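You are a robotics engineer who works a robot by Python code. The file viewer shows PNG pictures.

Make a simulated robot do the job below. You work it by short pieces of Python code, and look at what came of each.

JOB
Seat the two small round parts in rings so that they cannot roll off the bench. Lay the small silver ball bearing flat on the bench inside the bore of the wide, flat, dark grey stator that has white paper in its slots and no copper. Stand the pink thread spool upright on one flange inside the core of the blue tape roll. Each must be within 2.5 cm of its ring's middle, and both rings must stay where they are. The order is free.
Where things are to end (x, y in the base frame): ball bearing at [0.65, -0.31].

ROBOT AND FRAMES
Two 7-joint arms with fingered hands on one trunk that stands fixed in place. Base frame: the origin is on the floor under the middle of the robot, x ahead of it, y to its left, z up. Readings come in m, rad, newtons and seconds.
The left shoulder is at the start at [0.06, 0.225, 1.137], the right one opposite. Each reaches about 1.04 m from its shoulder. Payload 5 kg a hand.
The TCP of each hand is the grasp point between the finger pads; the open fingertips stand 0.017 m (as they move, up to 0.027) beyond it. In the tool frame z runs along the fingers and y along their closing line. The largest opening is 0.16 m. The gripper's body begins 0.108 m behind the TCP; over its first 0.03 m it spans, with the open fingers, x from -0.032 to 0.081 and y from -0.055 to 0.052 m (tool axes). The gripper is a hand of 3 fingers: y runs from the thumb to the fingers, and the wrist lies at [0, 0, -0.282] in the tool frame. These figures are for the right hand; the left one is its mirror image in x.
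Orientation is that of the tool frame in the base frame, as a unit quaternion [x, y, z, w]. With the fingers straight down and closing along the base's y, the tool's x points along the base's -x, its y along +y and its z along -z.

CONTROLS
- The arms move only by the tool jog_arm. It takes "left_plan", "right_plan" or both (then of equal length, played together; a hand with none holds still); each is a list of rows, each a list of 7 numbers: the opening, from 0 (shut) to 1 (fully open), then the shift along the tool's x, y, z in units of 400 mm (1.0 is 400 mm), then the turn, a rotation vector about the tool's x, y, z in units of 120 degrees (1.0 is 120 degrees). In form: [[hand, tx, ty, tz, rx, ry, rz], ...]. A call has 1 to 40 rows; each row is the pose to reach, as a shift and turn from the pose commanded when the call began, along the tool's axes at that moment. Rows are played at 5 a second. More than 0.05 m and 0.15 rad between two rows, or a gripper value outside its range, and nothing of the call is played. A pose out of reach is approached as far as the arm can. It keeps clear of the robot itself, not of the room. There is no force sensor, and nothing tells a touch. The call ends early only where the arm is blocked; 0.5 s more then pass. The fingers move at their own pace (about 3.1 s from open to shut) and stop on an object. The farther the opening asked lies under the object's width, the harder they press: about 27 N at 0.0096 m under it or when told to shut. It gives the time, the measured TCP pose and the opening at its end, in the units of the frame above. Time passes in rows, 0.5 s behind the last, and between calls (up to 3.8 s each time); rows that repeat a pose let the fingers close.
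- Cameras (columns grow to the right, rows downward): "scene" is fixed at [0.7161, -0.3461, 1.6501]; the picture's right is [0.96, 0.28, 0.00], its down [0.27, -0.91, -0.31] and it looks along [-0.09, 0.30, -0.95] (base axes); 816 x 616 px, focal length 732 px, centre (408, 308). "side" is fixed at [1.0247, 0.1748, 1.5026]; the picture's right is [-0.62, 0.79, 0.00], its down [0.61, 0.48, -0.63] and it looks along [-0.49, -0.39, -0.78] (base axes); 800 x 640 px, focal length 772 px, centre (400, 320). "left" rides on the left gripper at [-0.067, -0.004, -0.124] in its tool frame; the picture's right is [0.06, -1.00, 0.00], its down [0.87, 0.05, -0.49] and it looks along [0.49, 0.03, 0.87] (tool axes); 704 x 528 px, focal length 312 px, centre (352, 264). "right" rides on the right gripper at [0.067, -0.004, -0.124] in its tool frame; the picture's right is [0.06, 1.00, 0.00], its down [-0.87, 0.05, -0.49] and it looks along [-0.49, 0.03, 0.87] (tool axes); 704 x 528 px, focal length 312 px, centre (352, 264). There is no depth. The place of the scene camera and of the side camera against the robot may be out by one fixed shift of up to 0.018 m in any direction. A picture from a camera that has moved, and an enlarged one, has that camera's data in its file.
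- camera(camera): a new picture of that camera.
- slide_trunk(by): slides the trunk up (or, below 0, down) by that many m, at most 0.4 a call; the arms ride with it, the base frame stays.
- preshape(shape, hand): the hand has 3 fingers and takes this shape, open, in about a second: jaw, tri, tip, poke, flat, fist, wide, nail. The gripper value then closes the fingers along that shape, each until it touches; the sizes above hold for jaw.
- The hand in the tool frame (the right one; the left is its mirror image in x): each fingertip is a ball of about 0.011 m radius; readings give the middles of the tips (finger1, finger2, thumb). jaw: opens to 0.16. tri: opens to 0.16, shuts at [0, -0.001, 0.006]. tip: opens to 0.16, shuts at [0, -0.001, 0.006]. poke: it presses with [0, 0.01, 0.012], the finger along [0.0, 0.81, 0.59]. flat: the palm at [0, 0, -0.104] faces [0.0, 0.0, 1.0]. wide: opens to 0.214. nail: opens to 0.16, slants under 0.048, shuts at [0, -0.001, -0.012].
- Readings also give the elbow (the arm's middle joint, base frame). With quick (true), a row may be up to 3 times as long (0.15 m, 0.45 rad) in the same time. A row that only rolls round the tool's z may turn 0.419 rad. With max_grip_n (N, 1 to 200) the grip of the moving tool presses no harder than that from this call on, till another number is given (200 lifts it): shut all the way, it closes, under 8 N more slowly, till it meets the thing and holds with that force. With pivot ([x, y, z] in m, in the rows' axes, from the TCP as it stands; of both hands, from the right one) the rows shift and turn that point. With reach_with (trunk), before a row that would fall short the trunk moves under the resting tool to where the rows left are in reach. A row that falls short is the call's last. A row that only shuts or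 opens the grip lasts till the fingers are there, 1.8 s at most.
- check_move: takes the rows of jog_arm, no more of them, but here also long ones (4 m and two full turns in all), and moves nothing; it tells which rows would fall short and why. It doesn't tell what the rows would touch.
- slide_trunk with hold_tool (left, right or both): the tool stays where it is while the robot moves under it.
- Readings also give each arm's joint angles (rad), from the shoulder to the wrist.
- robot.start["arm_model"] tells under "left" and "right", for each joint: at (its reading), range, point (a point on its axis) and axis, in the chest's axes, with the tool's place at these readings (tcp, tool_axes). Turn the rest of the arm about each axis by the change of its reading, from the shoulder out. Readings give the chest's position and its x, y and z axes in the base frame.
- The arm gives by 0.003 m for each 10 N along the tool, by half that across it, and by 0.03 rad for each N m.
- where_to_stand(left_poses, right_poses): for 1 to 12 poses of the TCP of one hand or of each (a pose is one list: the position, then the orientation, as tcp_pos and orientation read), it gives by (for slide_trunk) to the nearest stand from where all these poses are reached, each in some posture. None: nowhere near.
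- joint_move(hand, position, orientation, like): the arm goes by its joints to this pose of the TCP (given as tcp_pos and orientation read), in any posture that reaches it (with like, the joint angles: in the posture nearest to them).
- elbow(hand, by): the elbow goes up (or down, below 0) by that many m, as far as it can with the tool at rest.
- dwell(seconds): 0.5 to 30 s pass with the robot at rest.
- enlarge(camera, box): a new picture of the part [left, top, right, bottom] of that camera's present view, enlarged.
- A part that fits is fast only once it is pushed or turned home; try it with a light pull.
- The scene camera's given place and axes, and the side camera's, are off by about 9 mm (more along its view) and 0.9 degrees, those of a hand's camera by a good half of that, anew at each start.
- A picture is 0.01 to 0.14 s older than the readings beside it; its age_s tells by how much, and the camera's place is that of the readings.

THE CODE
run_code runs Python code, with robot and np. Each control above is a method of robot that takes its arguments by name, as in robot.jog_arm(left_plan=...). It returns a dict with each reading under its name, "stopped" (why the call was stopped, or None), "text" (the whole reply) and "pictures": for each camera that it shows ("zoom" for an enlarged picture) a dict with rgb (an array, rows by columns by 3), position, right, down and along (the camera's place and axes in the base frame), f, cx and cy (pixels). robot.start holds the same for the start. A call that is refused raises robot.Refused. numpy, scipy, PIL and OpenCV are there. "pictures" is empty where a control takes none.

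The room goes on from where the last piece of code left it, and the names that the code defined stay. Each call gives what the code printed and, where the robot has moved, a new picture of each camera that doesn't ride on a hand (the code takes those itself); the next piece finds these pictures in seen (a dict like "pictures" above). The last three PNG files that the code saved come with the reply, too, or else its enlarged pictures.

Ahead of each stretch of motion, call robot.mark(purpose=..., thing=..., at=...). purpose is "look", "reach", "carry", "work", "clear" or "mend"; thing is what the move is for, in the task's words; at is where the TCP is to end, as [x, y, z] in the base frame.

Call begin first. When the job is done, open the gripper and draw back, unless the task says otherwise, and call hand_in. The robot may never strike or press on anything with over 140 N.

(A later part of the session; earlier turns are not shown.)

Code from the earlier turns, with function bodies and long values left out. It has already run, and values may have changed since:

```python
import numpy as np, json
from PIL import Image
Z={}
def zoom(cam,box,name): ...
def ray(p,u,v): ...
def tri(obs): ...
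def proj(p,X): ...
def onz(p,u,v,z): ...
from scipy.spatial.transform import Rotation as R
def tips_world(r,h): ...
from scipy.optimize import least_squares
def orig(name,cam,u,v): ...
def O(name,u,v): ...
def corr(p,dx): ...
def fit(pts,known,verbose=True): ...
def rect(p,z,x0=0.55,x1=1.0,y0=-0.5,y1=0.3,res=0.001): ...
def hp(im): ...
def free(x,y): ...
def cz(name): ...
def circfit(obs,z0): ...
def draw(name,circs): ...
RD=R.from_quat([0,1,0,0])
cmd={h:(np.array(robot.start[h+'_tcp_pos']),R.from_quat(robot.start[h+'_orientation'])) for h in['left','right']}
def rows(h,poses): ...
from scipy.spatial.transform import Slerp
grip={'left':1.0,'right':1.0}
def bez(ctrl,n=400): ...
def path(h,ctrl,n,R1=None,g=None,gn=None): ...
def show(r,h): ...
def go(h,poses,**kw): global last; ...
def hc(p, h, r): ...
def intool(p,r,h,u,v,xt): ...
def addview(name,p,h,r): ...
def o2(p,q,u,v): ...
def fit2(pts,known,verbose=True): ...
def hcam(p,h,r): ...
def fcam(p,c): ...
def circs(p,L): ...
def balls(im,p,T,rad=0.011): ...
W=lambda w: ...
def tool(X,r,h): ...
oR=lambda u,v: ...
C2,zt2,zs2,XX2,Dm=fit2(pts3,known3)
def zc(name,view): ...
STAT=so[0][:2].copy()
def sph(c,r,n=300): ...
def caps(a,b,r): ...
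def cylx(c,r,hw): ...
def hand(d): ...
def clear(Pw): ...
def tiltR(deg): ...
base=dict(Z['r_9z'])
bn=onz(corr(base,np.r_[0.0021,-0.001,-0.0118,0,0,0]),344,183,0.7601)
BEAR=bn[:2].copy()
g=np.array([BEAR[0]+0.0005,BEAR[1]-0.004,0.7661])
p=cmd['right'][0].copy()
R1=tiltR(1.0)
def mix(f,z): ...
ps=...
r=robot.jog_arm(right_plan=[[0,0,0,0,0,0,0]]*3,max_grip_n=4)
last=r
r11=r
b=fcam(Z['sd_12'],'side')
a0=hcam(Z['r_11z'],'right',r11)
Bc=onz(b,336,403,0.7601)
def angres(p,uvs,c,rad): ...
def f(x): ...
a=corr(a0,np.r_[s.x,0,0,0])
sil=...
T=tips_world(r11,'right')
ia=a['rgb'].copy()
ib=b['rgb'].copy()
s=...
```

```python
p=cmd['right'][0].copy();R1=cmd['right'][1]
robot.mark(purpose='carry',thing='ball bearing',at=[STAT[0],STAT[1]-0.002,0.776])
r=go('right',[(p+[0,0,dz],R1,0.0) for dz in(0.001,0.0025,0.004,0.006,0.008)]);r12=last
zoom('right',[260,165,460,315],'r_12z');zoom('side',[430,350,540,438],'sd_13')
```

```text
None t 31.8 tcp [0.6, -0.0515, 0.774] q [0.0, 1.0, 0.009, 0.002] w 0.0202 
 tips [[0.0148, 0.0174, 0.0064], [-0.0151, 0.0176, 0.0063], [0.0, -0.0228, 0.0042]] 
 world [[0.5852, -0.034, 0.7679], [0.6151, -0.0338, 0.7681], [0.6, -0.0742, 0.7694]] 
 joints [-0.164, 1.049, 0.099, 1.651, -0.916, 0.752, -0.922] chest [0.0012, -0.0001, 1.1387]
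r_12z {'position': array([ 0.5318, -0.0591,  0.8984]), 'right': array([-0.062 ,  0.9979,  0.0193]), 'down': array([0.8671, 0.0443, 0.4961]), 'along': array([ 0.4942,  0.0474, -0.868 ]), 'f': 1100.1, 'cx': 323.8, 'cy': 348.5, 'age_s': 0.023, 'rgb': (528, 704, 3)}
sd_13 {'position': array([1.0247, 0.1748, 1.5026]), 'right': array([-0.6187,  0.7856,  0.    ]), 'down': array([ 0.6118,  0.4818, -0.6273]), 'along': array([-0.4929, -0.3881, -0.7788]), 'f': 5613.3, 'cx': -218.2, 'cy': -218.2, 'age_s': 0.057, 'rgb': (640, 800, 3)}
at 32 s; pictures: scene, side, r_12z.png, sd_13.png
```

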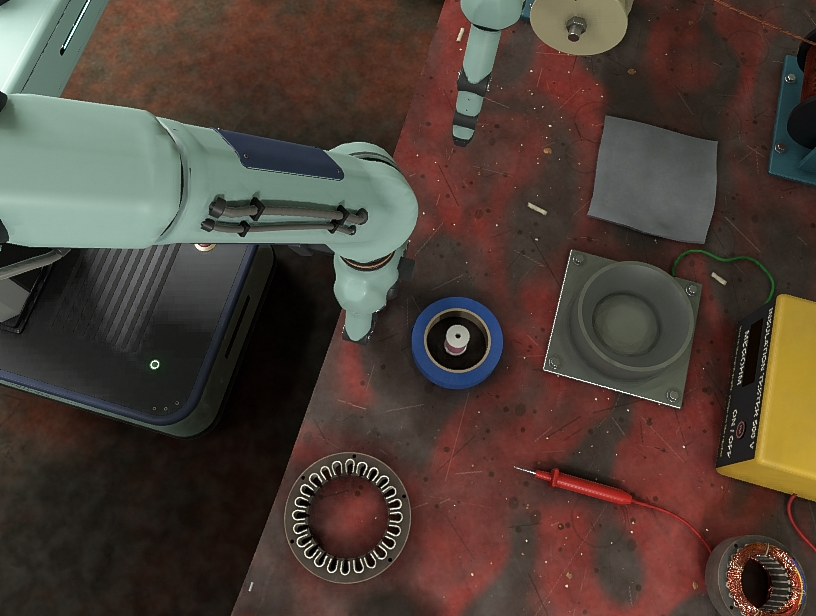

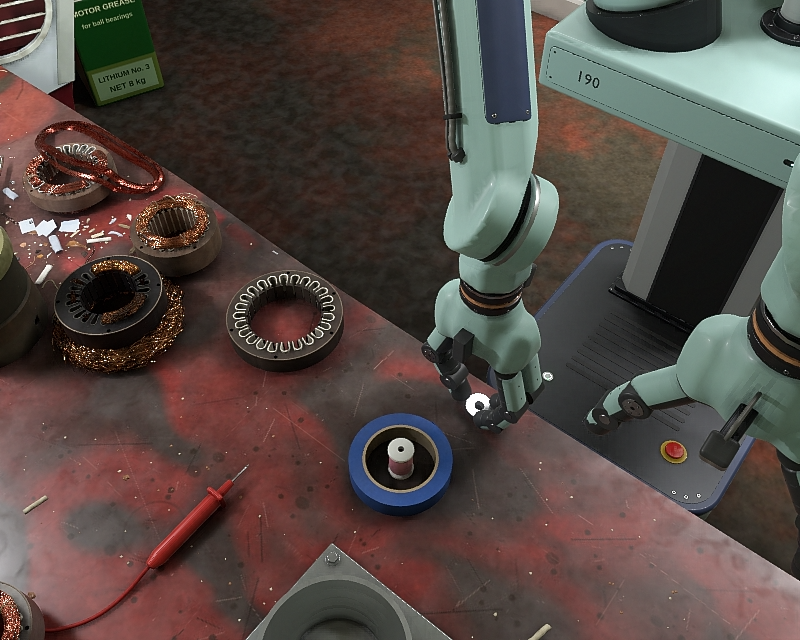

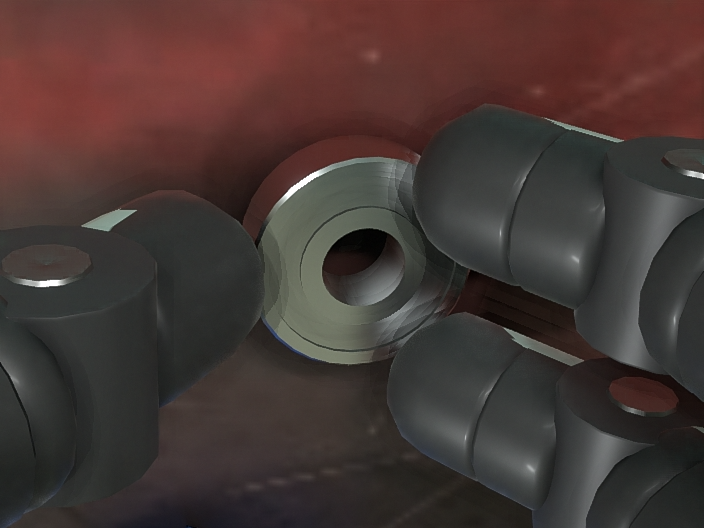

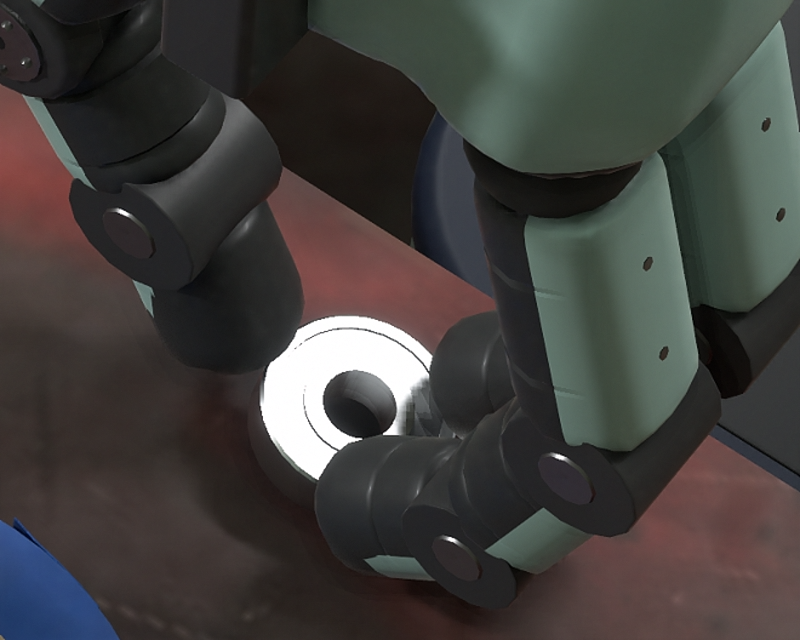

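```python
b=fcam(Z['sd_13'],'side');a=hcam(Z['r_12z'],'right',r12)
print('bearing centre',tri([(a,364,268),(b,360,404)]))
print('edge side',[onz(cz('sd_bear'),u,v,0.750).round(4) for u,v in [(404,0),(600,122),(800,249)]])
print('edge scene',[onz(cz('sc_bear'),u,v,0.750).round(4) for u,v in [(203,0),(101,300),(0,598)]])
print('edge side2',[onz(fcam(Z['sd_7'],'side'),u,v,0.750).round(4) for u,v in [(0,92),(400,349)]])
print('edge scene2',[onz(cz('sc_stator'),u,v,0.750).round(4) for u,v in [(202,0),(0,543)]])
pr=robot.camera(camera='right')['pictures']['right'];Image.fromarray(pr['rgb']).save('r12.png')
zoom('right',[200,20,700,260],'r_12e')
Image.fromarray(pr['rgb']).save('r12.png')
```

```text
bearing centre (array([ 0.59930468, -0.0486312 ,  0.76212176]), [0.0004, 0.0004])
edge side [array([ 0.562 , -0.0718,  0.75  ]), array([ 0.5619, -0.0454,  0.75  ]), array([ 0.562, -0.019,  0.75 ])]
edge scene [array([ 0.5622, -0.0117,  0.75  ]), array([ 0.5619, -0.0535,  0.75  ]), array([ 0.5617, -0.094 ,  0.75  ])]
edge side2 [array([ 0.5605, -0.1957,  0.75  ]), array([ 0.562 , -0.0723,  0.75  ])]
edge scene2 [array([ 0.56  , -0.2406,  0.75  ]), array([ 0.5541, -0.4079,  0.75  ])]
r_12e {'position': array([ 0.5318, -0.0591,  0.8984]), 'right': array([-0.062 ,  0.9979,  0.0193]), 'down': array([0.8671, 0.0443, 0.4961]), 'along': array([ 0.4942,  0.0474, -0.868 ]), 'f': 440.0, 'cx': 214.0, 'cy': 371.7, 'age_s': 0.023, 'rgb': (528, 704, 3)}
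at 32 s; pictures: r_12e.png, r12.png
```

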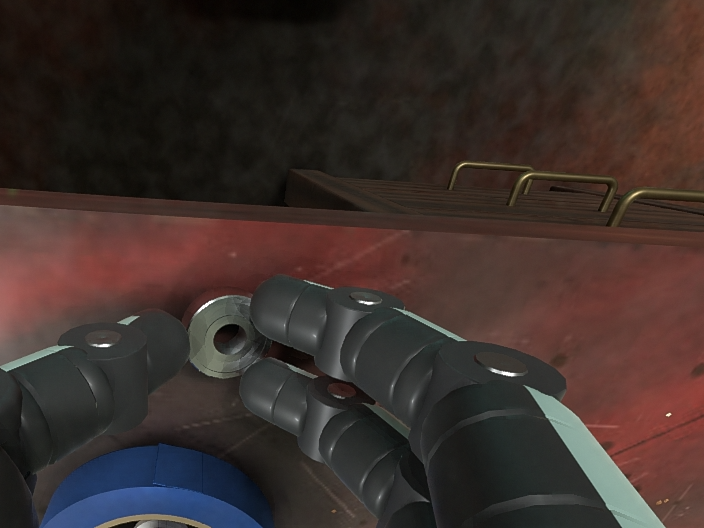

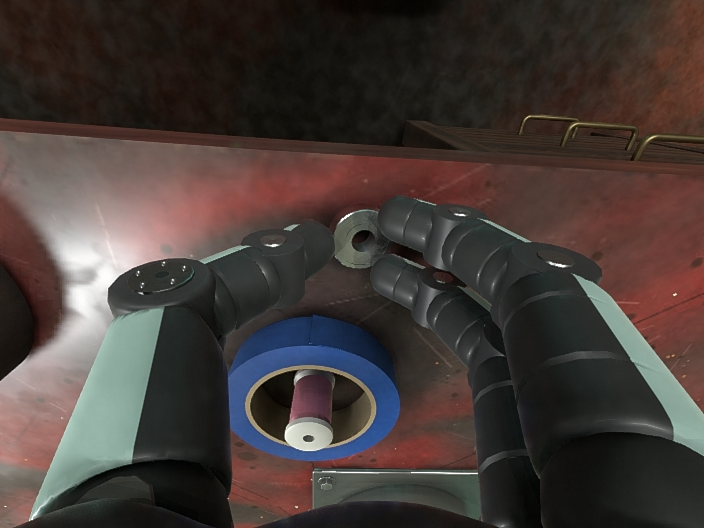

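```python
p=cmd['right'][0].copy();R1=cmd['right'][1]
g=np.array([0.5998,-0.0542,0.7694])
robot.mark(purpose='mend',thing='ball bearing',at=[0.571,-0.051,0.7694])
ps=[(p+(g-p)*0.3,R1,W(0.026)),(p+(g-p)*0.7,R1,W(0.031)),(g,R1,W(0.031))]
r=go('right',ps)
r=robot.jog_arm(right_plan=[[0,0,0,0,0,0,0]]*2,max_grip_n=3);last=r;r13=r;grip['right']=0.0;show(r,'right')
zoom('right',[260,165,460,315],'r_13z');zoom('side',[430,350,540,438],'sd_14')
```

```text
None t 32.9 tcp [0.5998, -0.055, 0.7682] q [0.001, 1.0, 0.009, 0.001] w 0.0315 
 tips [[0.0147, 0.0236, 0.0065], [-0.0149, 0.0236, 0.0063], [-0.0002, -0.0272, 0.0034]] 
 world [[0.5852, -0.0313, 0.7621], [0.6148, -0.0313, 0.7624], [0.6, -0.0821, 0.7643]] 
 joints [-0.161, 1.054, 0.096, 1.653, -0.918, 0.74, -0.918] chest [0.0013, -0.0002, 1.1386]
None t 34.1 tcp [0.5988, -0.0546, 0.7703] q [0.0, 1.0, 0.009, 0.003] w 0.0194 
 tips [[0.0159, 0.0212, 0.0074], [-0.0156, 0.0207, 0.0062], [0.0002, -0.0231, 0.0053]] 
 world [[0.5829, -0.0333, 0.7632], [0.6144, -0.0338, 0.7646], [0.5986, -0.0776, 0.7646]] 
 joints [-0.162, 1.054, 0.094, 1.653, -0.918, 0.742, -0.918] chest [0.0011, -0.0002, 1.1387]
r_13z {'position': array([ 0.5328, -0.0601,  0.8924]), 'right': array([-0.062 ,  0.9979,  0.0178]), 'down': array([0.8674, 0.0451, 0.4955]), 'along': array([ 0.4937,  0.0461, -0.8684]), 'f': 1100.1, 'cx': 323.8, 'cy': 348.5, 'age_s': 0.046, 'rgb': (528, 704, 3)}
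sd_14 {'position': array([1.0247, 0.1748, 1.5026]), 'right': array([-0.6187,  0.7856,  0.    ]), 'down': array([ 0.6118,  0.4818, -0.6273]), 'along': array([-0.4929, -0.3881, -0.7788]), 'f': 5613.3, 'cx': -218.2, 'cy': -218.2, 'age_s': 0.046, 'rgb': (640, 800, 3)}
at 34 s; pictures: scene, side, r_13z.png, sd_14.png
```

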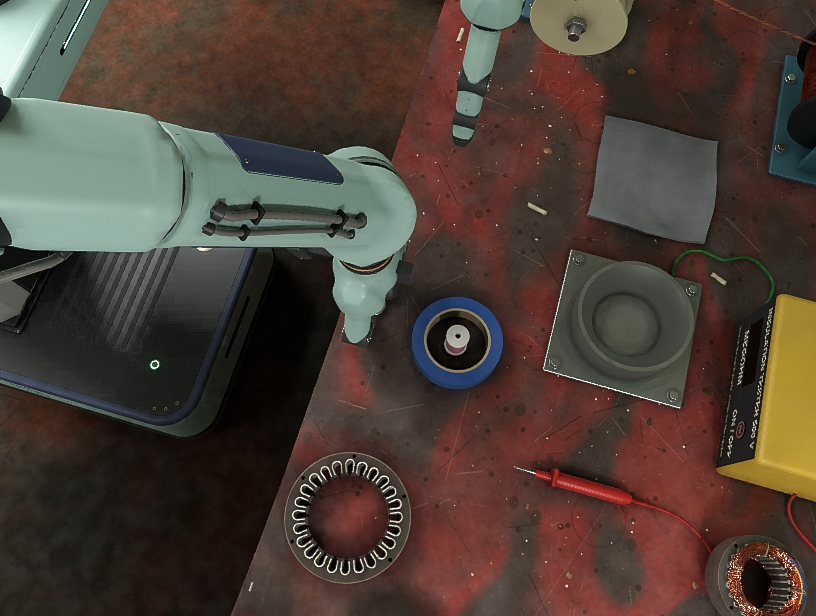

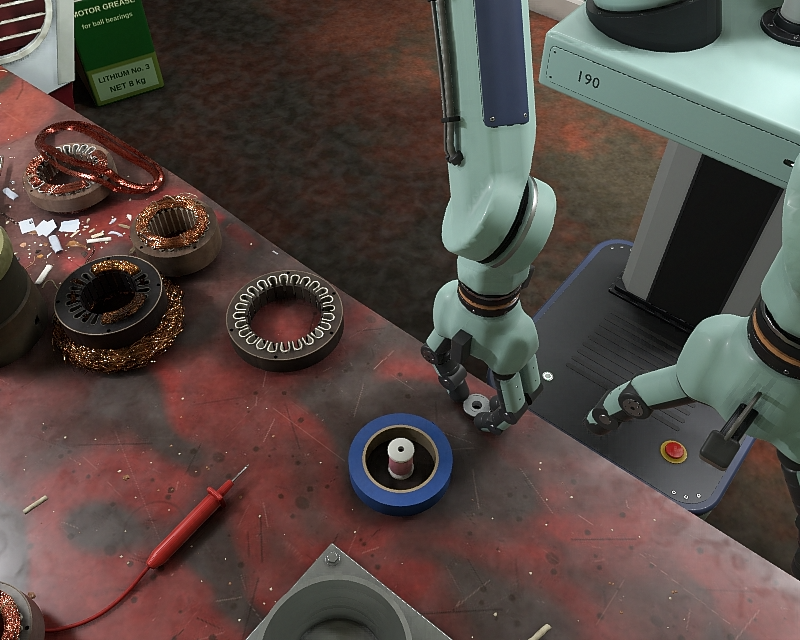

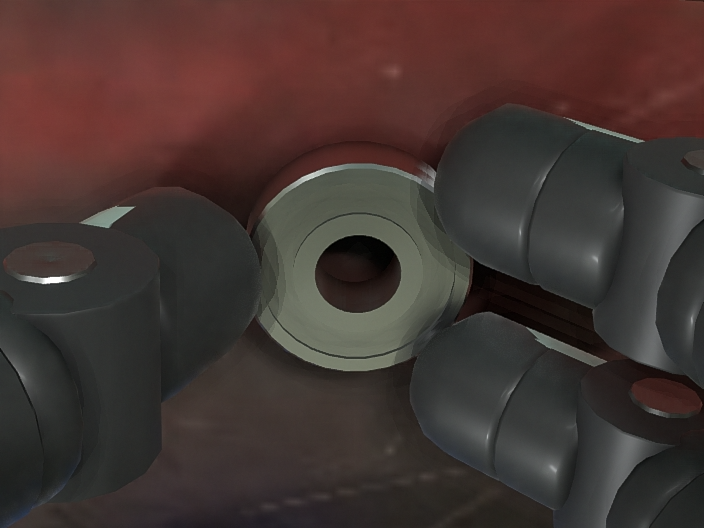

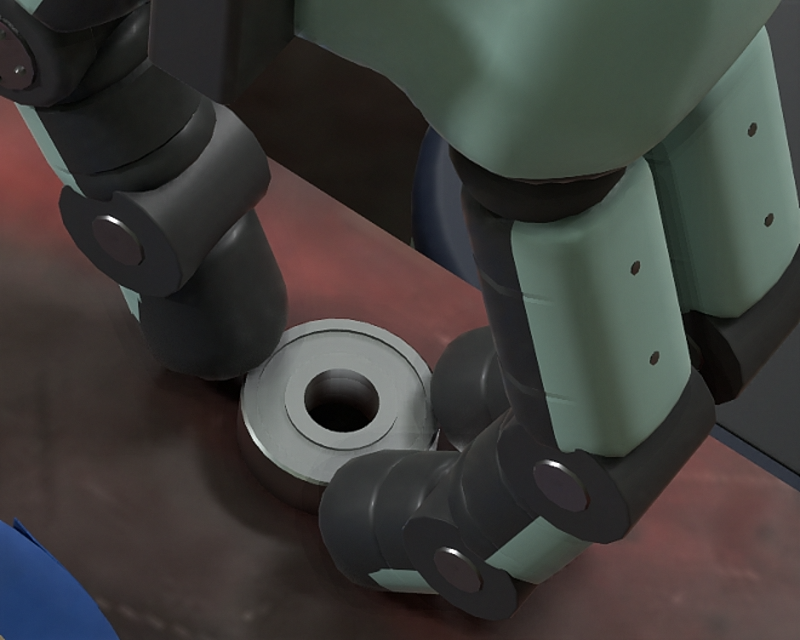

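```python
b=fcam(Z['sd_14'],'side');B0=onz(b,341,401,0.7601);print('bearing',B0)
p0,R0=cmd['right']
boff=R0.inv().apply(B0-p0);print('in tool',boff)
def slide(n=17,xe=0.574):
    out=[]
    for i in range(1,n+1):
        u=i/n;e=u*u*(3-2*u);v=min(1,u/0.8);et=v*v*(3-2*v)
        Rr=R.from_euler('z',-90*e,degrees=True)*R0
        c=B0+np.array([xe-B0[0],0,0])*et
        out.append((c-Rr.apply(boff),Rr,0.0))
    return out
ps=slide()
Hh=hand(0.0)
for p_,R_,_ in ps[::2]:
    Pw=R_.apply(Hh)+p_;a_=np.hypot(Pw[:,0]-0.7133,Pw[:,1]+0.073)-0.056;b_=Pw[:,2]-0.775
    print(np.where((a_>0)&(b_>0),np.hypot(a_,b_),np.maximum(a_,b_)).min().round(4),end=' ')
print(ps[-1][0])
r=robot.check_move(right_plan=rows('right',ps));print(r['text'])
```

```text
bearing [ 0.59944425 -0.05155381  0.7601    ]
in tool [0.00035575 0.00248348 0.00934477]
0.0406 0.0405 0.0399 0.0355 0.0294 0.0279 0.0304 0.0335 0.0346 [ 0.57135381 -0.05190957  0.7694    ]
every row is in reach
right fingertips at the last pose, as now bent (base frame): [[0.592, -0.036, 0.763], [0.592, -0.066, 0.764], [0.548, -0.051, 0.764]]
at 34 s; pictures: scene, side
```

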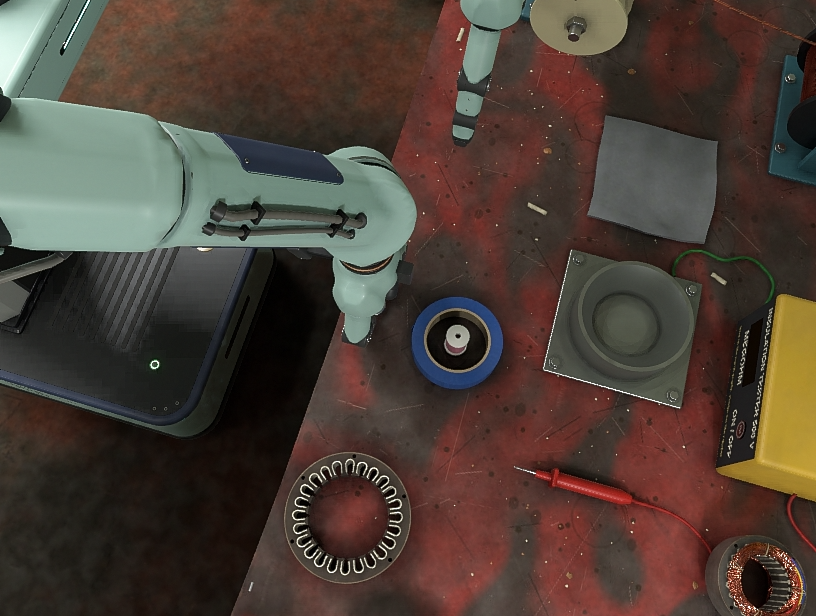

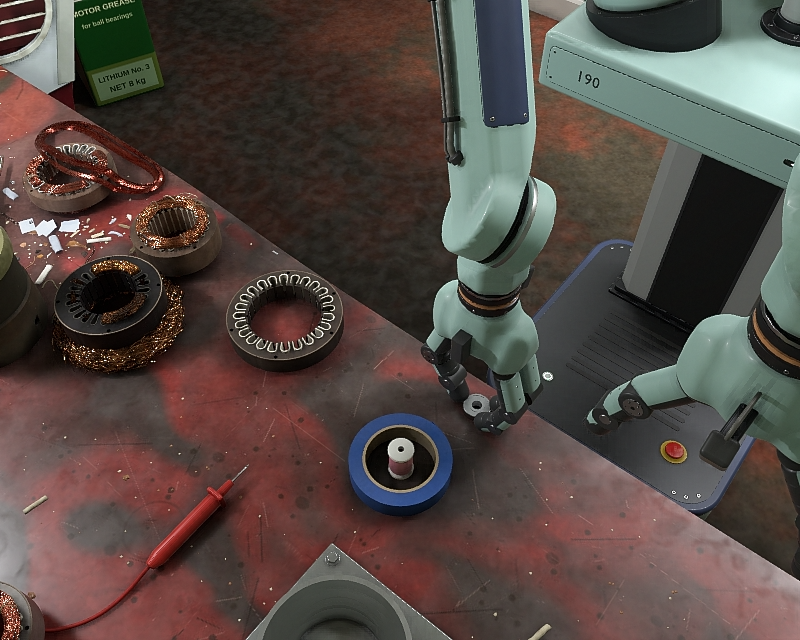

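```python
ps=slide(17,0.5745)
robot.mark(purpose='mend',thing='ball bearing',at=ps[-1][0].tolist())
r=go('right',ps);r14=last
zoom('right',[230,150,490,345],'r_14z');zoom('side',[440,335,560,431],'sd_15');zoom('scene',[300,260,400,360],'sc_15')
```

```text
None t 37.7 tcp [0.5712, -0.0512, 0.7699] q [0.709, 0.705, 0.005, 0.006] w 0.019 
 tips [[0.0159, 0.0212, 0.0074], [-0.0156, 0.0207, 0.0062], [-0.0001, -0.0218, 0.0055]] 
 world [[0.5926, -0.0354, 0.7628], [0.5919, -0.0669, 0.764], [0.5495, -0.0512, 0.7641]] 
 joints [-0.426, 1.038, -0.223, 1.759, -0.469, 0.541, 0.468] chest [0.0011, -0.0002, 1.1385]
r_14z {'position': array([0.5656, 0.0157, 0.8937]), 'right': array([0.9981, 0.0598, 0.0165]), 'down': array([ 0.0439, -0.8689,  0.4929]), 'along': array([ 0.0438, -0.4912, -0.8699]), 'f': 846.2, 'cx': 330.3, 'cy': 308.7, 'age_s': 0.022, 'rgb': (528, 704, 3)}
sd_15 {'position': array([1.0247, 0.1748, 1.5026]), 'right': array([-0.6187,  0.7856,  0.    ]), 'down': array([ 0.6118,  0.4818, -0.6273]), 'along': array([-0.4929, -0.3881, -0.7788]), 'f': 5145.5, 'cx': -266.7, 'cy': -100.0, 'age_s': 0.055, 'rgb': (640, 800, 3)}
sc_15 {'position': array([ 0.7161, -0.3461,  1.6501]), 'right': array([0.9599, 0.2804, 0.    ]), 'down': array([ 0.2661, -0.911 , -0.3149]), 'along': array([-0.0883,  0.3023, -0.9491]), 'f': 4510.3, 'cx': 765.3, 'cy': 295.7, 'age_s': 0.067, 'rgb': (616, 816, 3)}
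at 38 s; pictures: scene, side, r_14z.png, sd_15.png, sc_15.png
```

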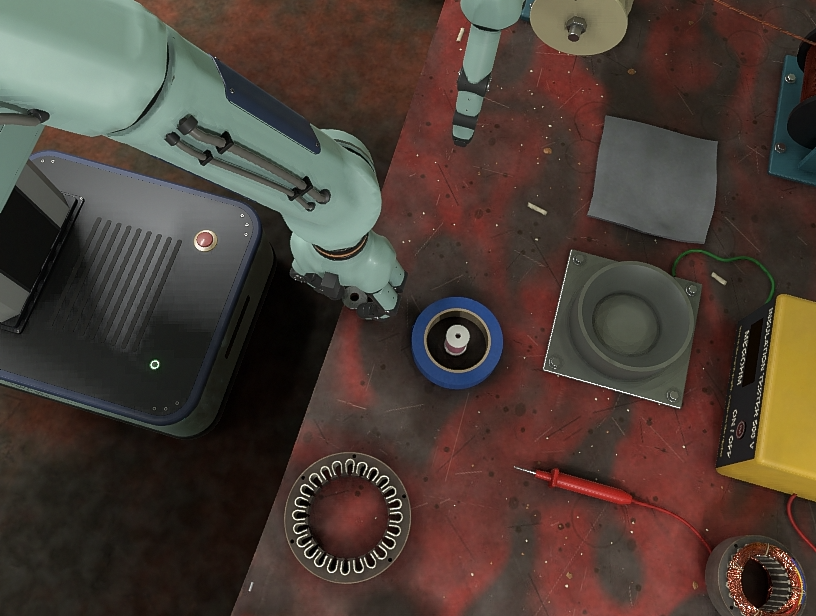

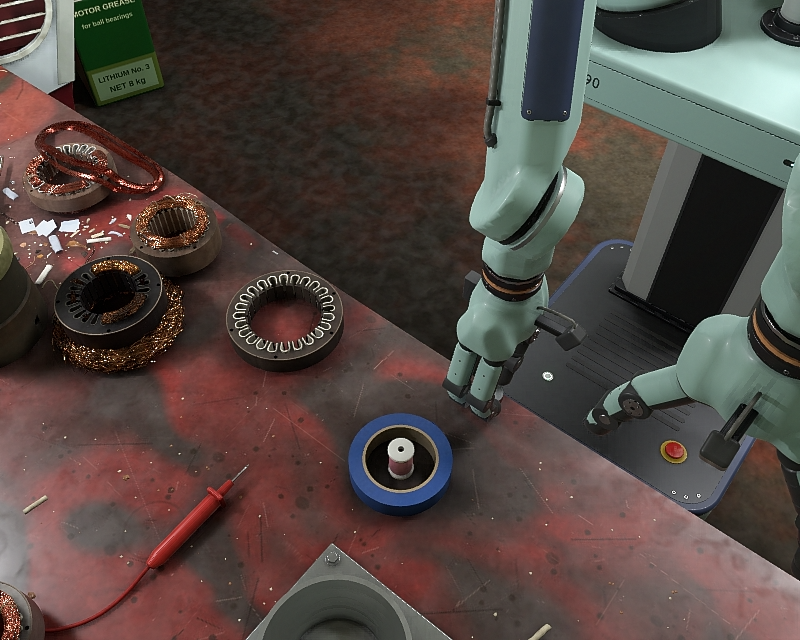

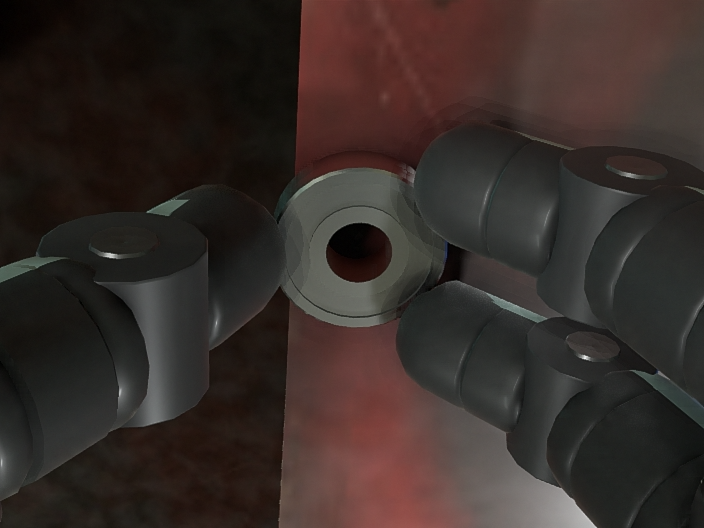

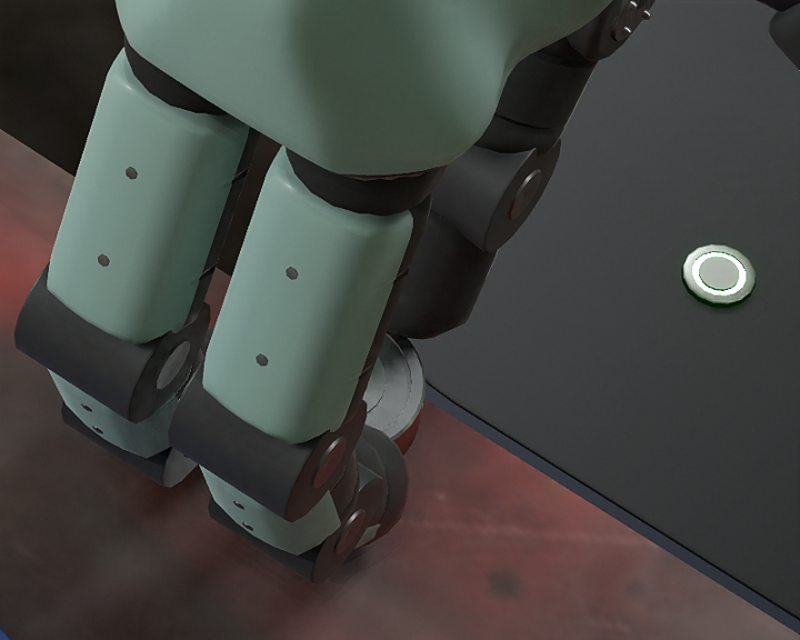

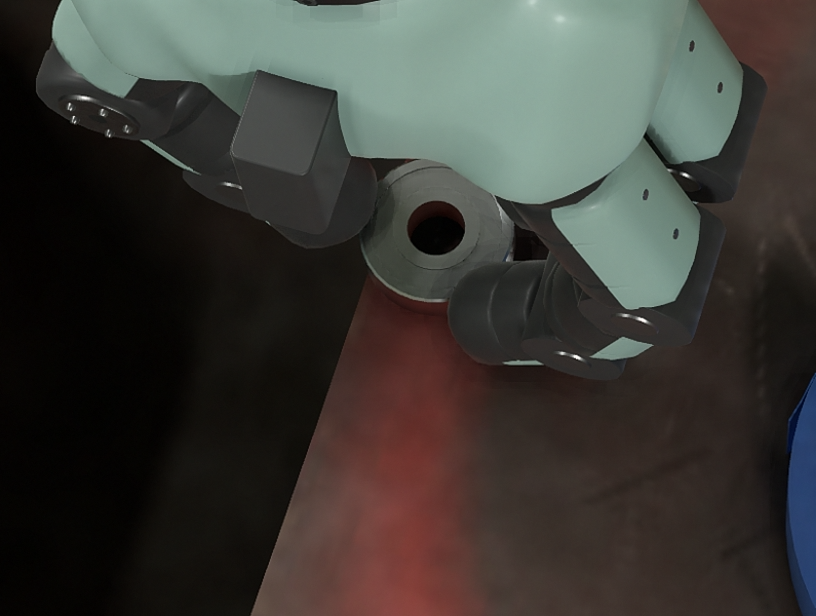

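```python
a=hcam(Z['r_14z'],'right',r14);s_=fcam(Z['sc_15'],'scene')
print('bearing',onz(a,359,252,0.7601),onz(s_,436,228,0.7601),'edge',onz(a,296,150,0.75),onz(a,286,380,0.75))
p0,R0=cmd['right'];pv=np.array([0,0.0215,0.006]);c0=p0+R0.apply(pv)
def lean(deg,dz):
    Rr=R.from_euler('y',-deg,degrees=True)*R0
    return (c0+[0,0,dz]-Rr.apply(pv),Rr,W(0.033))
ps=[lean(0,0)]+[lean(11*e,-0.001*e) for e in(0.08,0.3,0.6,0.87,1.0)]
robot.mark(purpose='mend',thing='ball bearing',at=ps[-1][0].tolist())
r=go('right',ps);r15=last
zoom('right',[230,150,490,345],'r_15z');zoom('scene',[290,255,400,365],'sc_16')
```

```text
bearing [ 0.57460153 -0.05113694  0.7601    ] [ 0.57418579 -0.05042645  0.7601    ] edge [ 0.56262075 -0.03622887  0.75      ] [ 0.56233752 -0.08620758  0.75      ]
None t 40.2 tcp [0.5711, -0.0503, 0.7639] q [0.703, 0.704, 0.074, 0.074] w 0.0341 
 tips [[0.0156, 0.0273, 0.0059], [-0.0152, 0.0274, 0.0061], [0.0003, -0.0291, 0.005]] 
 world [[0.599, -0.0347, 0.7638], [0.5992, -0.0655, 0.7636], [0.5437, -0.05, 0.753]] 
 joints [-0.606, 1.054, -0.405, 1.934, -0.422, 0.161, 0.709] chest [0.0013, 0.0001, 1.1384]
r_15z {'position': array([0.5416, 0.0159, 0.8848]), 'right': array([0.9762, 0.0611, 0.2082]), 'down': array([-0.0508, -0.8685,  0.4931]), 'along': array([ 0.211 , -0.4919, -0.8447]), 'f': 846.2, 'cx': 330.3, 'cy': 308.7, 'age_s': 0.028, 'rgb': (528, 704, 3)}
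sc_16 {'position': array([ 0.7161, -0.3461,  1.6501]), 'right': array([0.9599, 0.2804, 0.    ]), 'down': array([ 0.2661, -0.911 , -0.3149]), 'along': array([-0.0883,  0.3023, -0.9491]), 'f': 4100.3, 'cx': 760.8, 'cy': 296.8, 'age_s': 0.106, 'rgb': (616, 816, 3)}
at 40 s; pictures: scene, side, r_15z.png, sc_16.png
```

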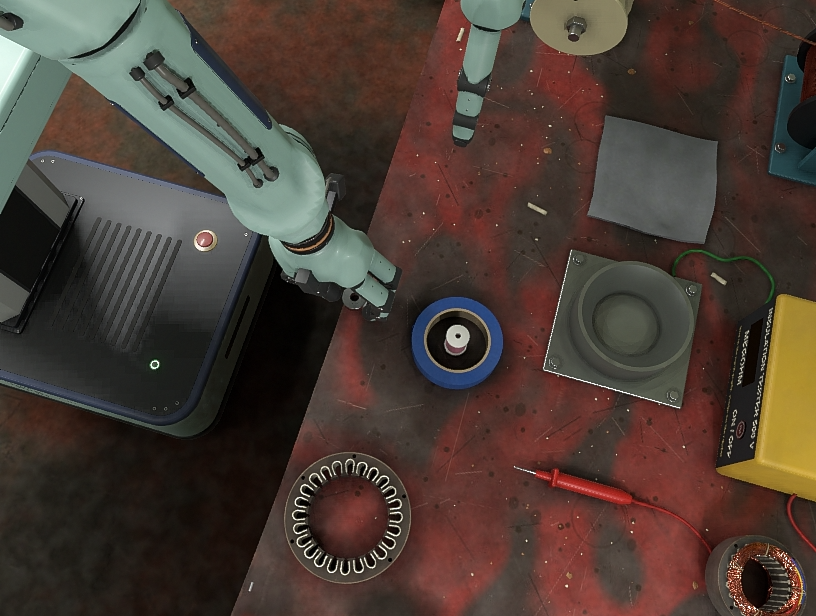

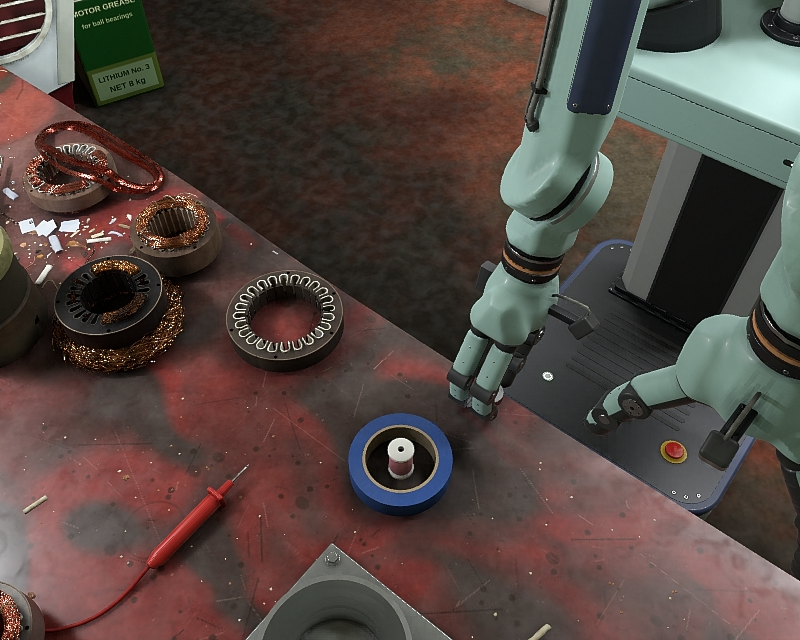

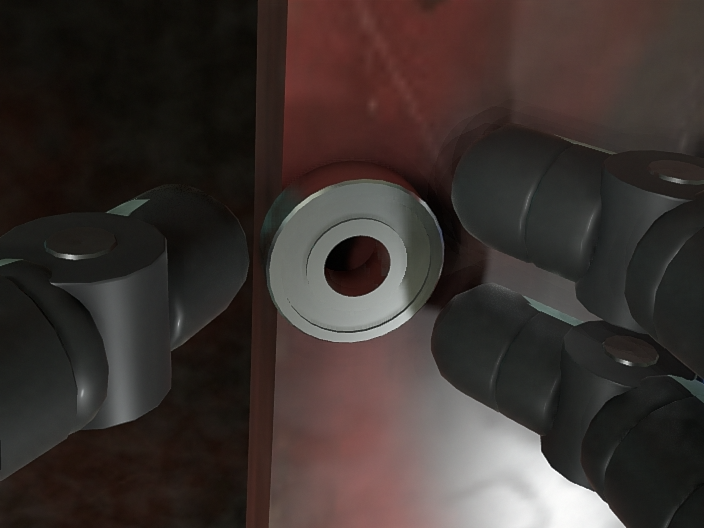

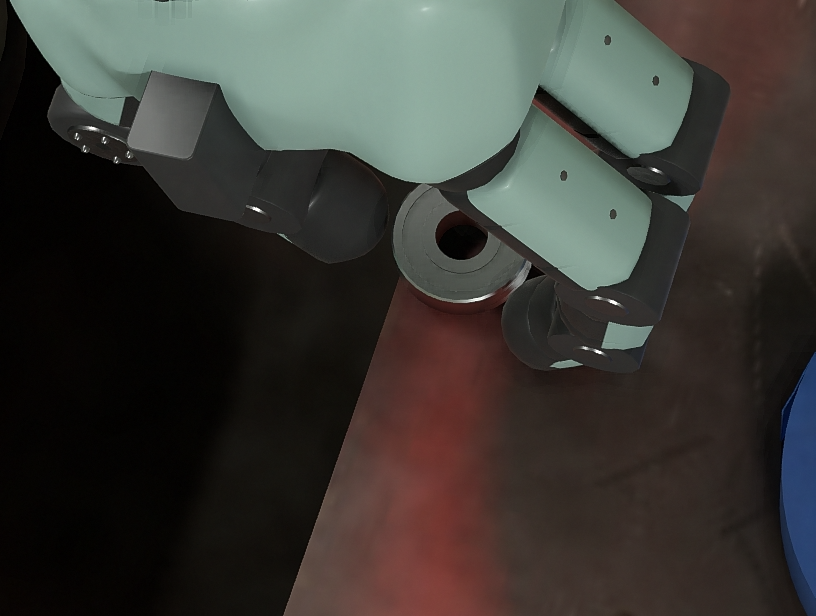

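```python
r=robot.jog_arm(right_plan=[[0,0,0,0,0,0,0]]*3,max_grip_n=5);last=r;r16=r;grip['right']=0.0;show(r,'right')
zoom('right',[260,165,460,315],'r_16z');zoom('scene',[315,265,395,345],'sc_17')
```

```text
None t 41.5 tcp [0.5712, -0.0517, 0.7641] q [0.703, 0.703, 0.073, 0.075] w 0.0235 
 tips [[0.0152, 0.0222, 0.006], [-0.0146, 0.0218, 0.0056], [0.0001, -0.024, 0.0057]] 
 world [[0.5942, -0.0365, 0.7628], [0.5937, -0.0663, 0.7632], [0.5489, -0.0516, 0.7535]] 
 joints [-0.607, 1.054, -0.407, 1.936, -0.422, 0.161, 0.71] chest [0.0012, -0.0001, 1.1384]
r_16z {'position': array([0.5399, 0.0156, 0.8851]), 'right': array([0.9765, 0.0606, 0.2068]), 'down': array([-0.0507, -0.8682,  0.4936]), 'along': array([ 0.2095, -0.4925, -0.8447]), 'f': 1100.1, 'cx': 323.8, 'cy': 348.5, 'age_s': 0.048, 'rgb': (528, 704, 3)}
sc_17 {'position': array([ 0.7161, -0.3461,  1.6501]), 'right': array([0.9599, 0.2804, 0.    ]), 'down': array([ 0.2661, -0.911 , -0.3149]), 'along': array([-0.0883,  0.3023, -0.9491]), 'f': 5637.9, 'cx': 816.1, 'cy': 331.1, 'age_s': 0.06, 'rgb': (616, 816, 3)}
at 42 s; pictures: scene, side, r_16z.png, sc_17.png
```

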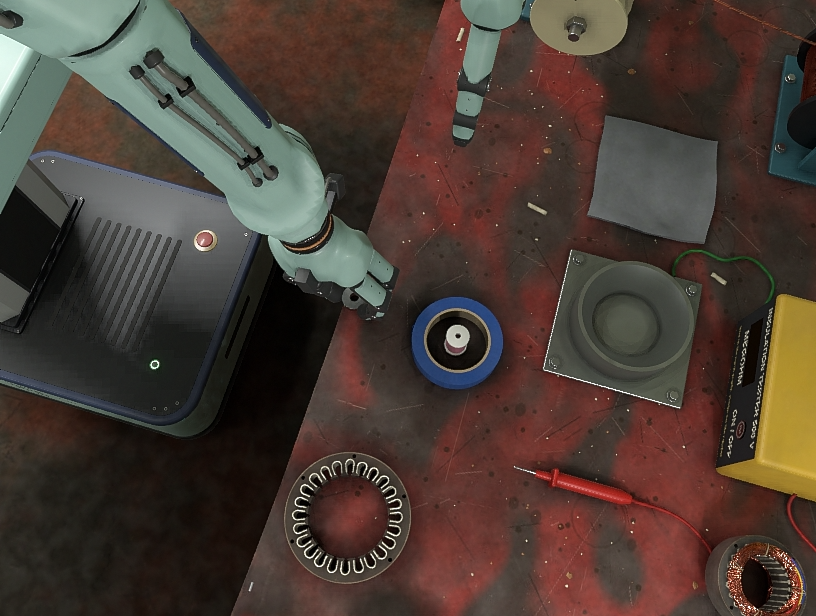

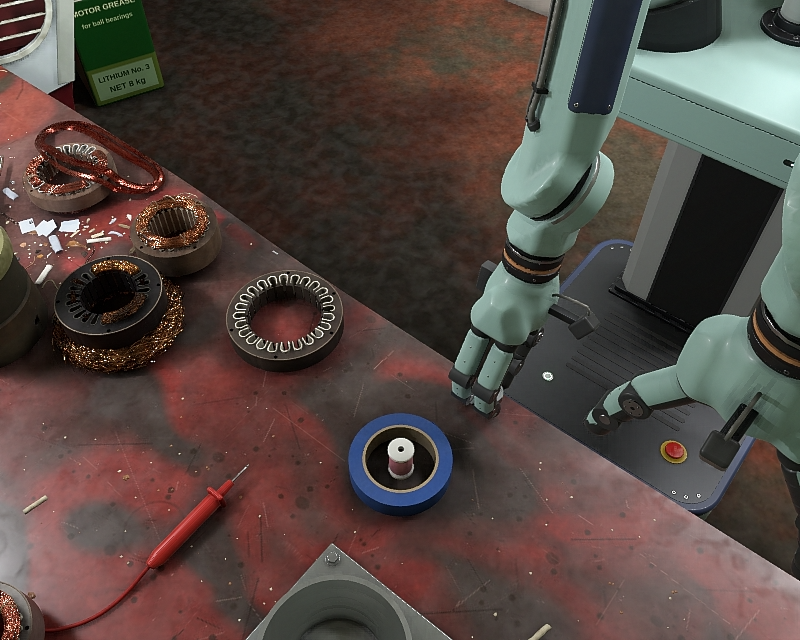

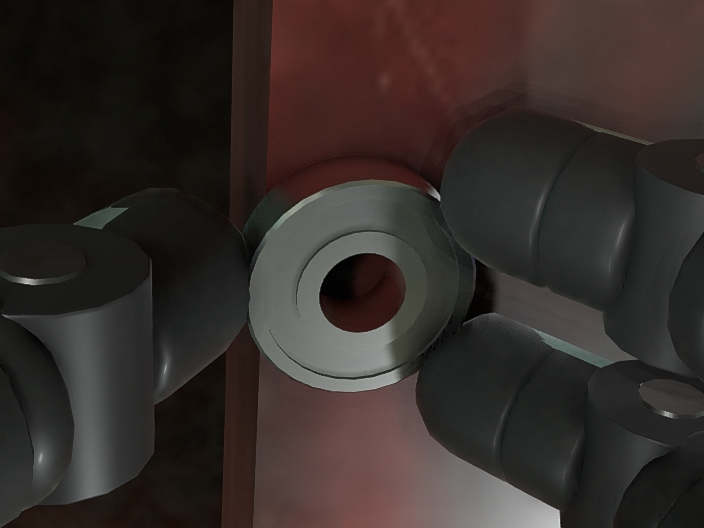

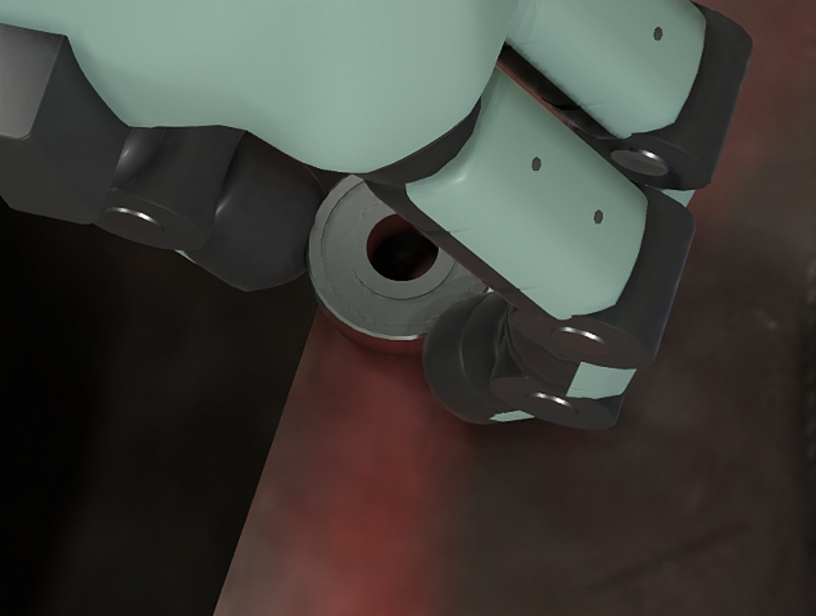

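```python
p,R1=cmd['right'];p=p.copy()
robot.mark(purpose='carry',thing='ball bearing',at=[STAT[0],STAT[1],0.776])
r=go('right',[(p+[dx,0,dz],R1,0.0) for dx,dz in[(0,0.001),(0,0.003),(0.0003,0.0055),(0.0015,0.008),(0.003,0.010)]]);r17=last
zoom('right',[260,165,460,315],'r_17z');zoom('scene',[315,265,395,345],'sc_18')
```

```text
None t 43.0 tcp [0.5741, -0.0508, 0.7736] q [0.703, 0.703, 0.073, 0.075] w 0.0193 
 tips [[0.0154, 0.0185, 0.0059], [-0.015, 0.0179, 0.0058], [-0.0003, -0.0197, 0.0041]] 
 world [[0.5934, -0.0354, 0.7716], [0.5928, -0.0658, 0.7717], [0.5557, -0.0511, 0.7655]] 
 joints [-0.606, 1.031, -0.401, 1.93, -0.429, 0.188, 0.695] chest [0.0013, -0.0002, 1.1384]
r_17z {'position': array([0.5439, 0.0158, 0.8938]), 'right': array([0.976 , 0.0608, 0.2091]), 'down': array([-0.0516, -0.8685,  0.4931]), 'along': array([ 0.2115, -0.4921, -0.8445]), 'f': 1100.1, 'cx': 323.8, 'cy': 348.5, 'age_s': 0.035, 'rgb': (528, 704, 3)}
sc_18 {'position': array([ 0.7161, -0.3461,  1.6501]), 'right': array([0.9599, 0.2804, 0.    ]), 'down': array([ 0.2661, -0.911 , -0.3149]), 'along': array([-0.0883,  0.3023, -0.9491]), 'f': 5637.9, 'cx': 816.1, 'cy': 331.1, 'age_s': 0.047, 'rgb': (616, 816, 3)}
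at 43 s; pictures: scene, side, r_17z.png, sc_18.png
```

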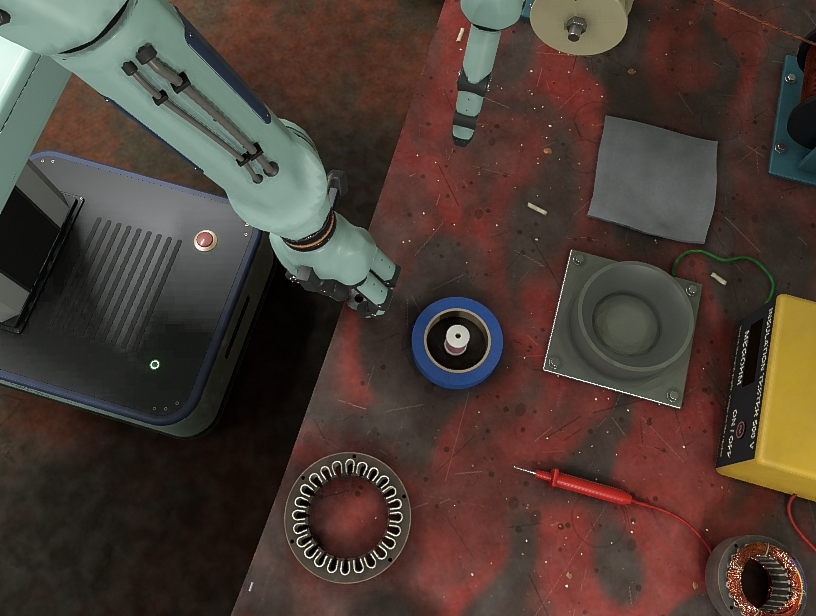

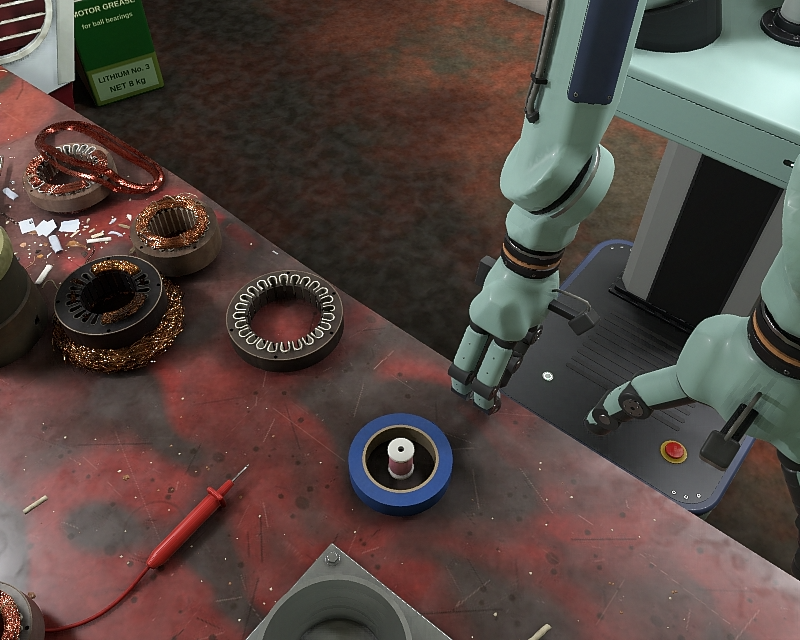

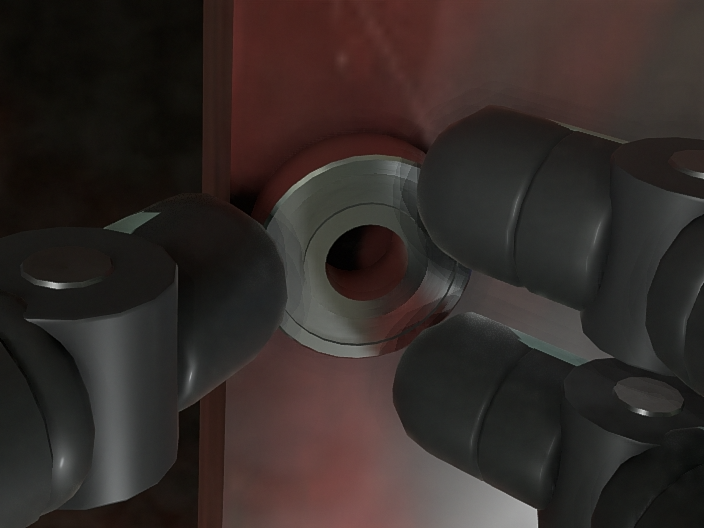

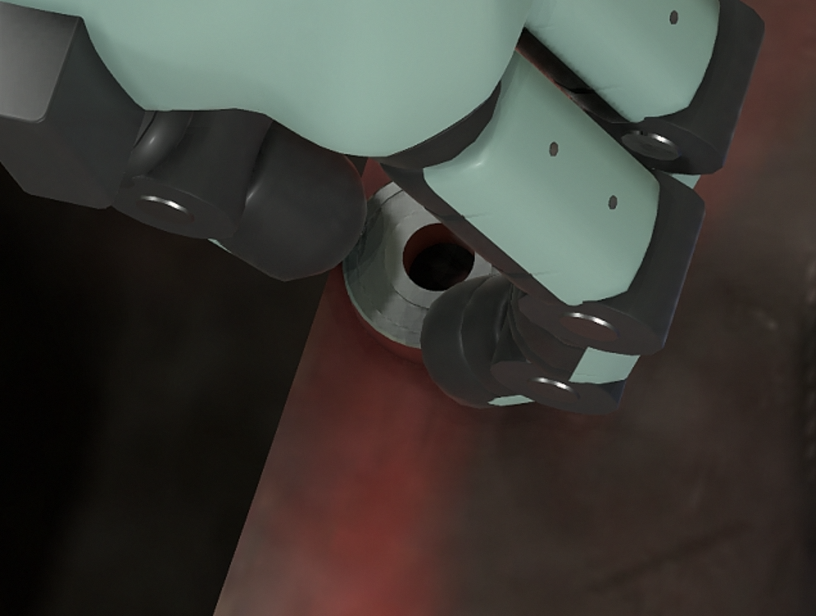

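```python
s_=fcam(Z['sc_18'],'scene');BEAR=onz(s_,438,257,0.7601)[:2];print(BEAR)
p,R0=cmd['right'];p=p.copy()
tgt=np.array([BEAR[0]+0.0005,BEAR[1]-0.003,0.80])
robot.mark(purpose='mend',thing='ball bearing',at=tgt.tolist())
sl=Slerp([0,1],R.concatenate([R0,RD]));ps=[];n=17
for i in range(1,n+1):
    u=i/n;e=u*u*(3-2*u);v=min(1,i/6);ez=v*v*(3-2*v)
    q=p+(tgt-p)*np.array([e,e,ez])
    ps.append((q,sl(e),W(0.03+0.13*max(0,(i-4)/(n-4)))))
r=go('right',ps)
r=robot.preshape(shape='nail',hand='right');last=r;grip['right']=1.0;show(r,'right');print(r['text'])
pr=robot.camera(camera='right')['pictures']['right'];Image.fromarray(pr['rgb']).save('r18.png');r18=r;pr18=pr
```

```text
[ 0.58002086 -0.05062357]
None t 46.9 tcp [0.5807, -0.0525, 0.8005] q [0.002, 1.0, 0.001, -0.002] w 0.097 
 tips [[0.0156, 0.0595, 0.0058], [-0.0144, 0.0606, 0.0057], [0.0002, -0.062, 0.0056]] 
 world [[0.5653, 0.0071, 0.7949], [0.5953, 0.0081, 0.7949], [0.5802, -0.1145, 0.7948]] 
 joints [-0.185, 0.981, 0.112, 1.726, -0.935, 0.78, -0.883] chest [0.0013, -0.0002, 1.1384]
None t 48.2 tcp [0.5806, -0.0526, 0.8005] q [0.003, 1.0, 0.001, -0.002] w 0.1593 
 tips [[0.0155, 0.091, 0.0057], [-0.0152, 0.0911, 0.006], [-0.0003, -0.0916, 0.0049]] 
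 world [[0.5656, 0.0385, 0.795], [0.5963, 0.0384, 0.7946], [0.5803, -0.1442, 0.7954]] 
 joints [-0.185, 0.981, 0.112, 1.726, -0.935, 0.78, -0.881] chest [0.0013, -0.0002, 1.1384]
time_s: 48.2
left_tcp_pos: [0.6594, 0.1898, 0.9616]
left_orientation: [0.0, 1.0, -0.001, 0.0]
left_gripper_width: 0.1599
left_shape: jaw
left_fingertips: [[-0.0142, 0.09, 0.006], [0.0149, 0.0913, 0.0065], [-0.0001, -0.0911, 0.0053]]
left_joint angles: [-0.223, 0.747, -0.171, 1.485, -0.592, 1.138, 1.524]
left_elbow: [0.3555, 0.2619, 1.4116]
right_tcp_pos: [0.5806, -0.0526, 0.8005]
right_orientation: [0.003, 1.0, 0.001, -0.002]
right_gripper_width: 0.1593
right_shape: nail
right_fingertips: [[0.0155, 0.091, 0.0057], [-0.0152, 0.0911, 0.006], [-0.0003, -0.0916, 0.0049]]
right_joint angles: [-0.185, 0.981, 0.112, 1.726, -0.935, 0.78, -0.881]
right_elbow: [0.4081, -0.2257, 1.3414]
trunk travel left (down, up): [-0.525, 0.065]
chest position: [0.0013, -0.0002, 1.1384]
chest axes: [[1.0, 0.0, -0.0001], [0.0, 1.0, 0.0], [0.0001, 0.0, 1.0]]
at 48 s; pictures: scene, side, r18.png
```

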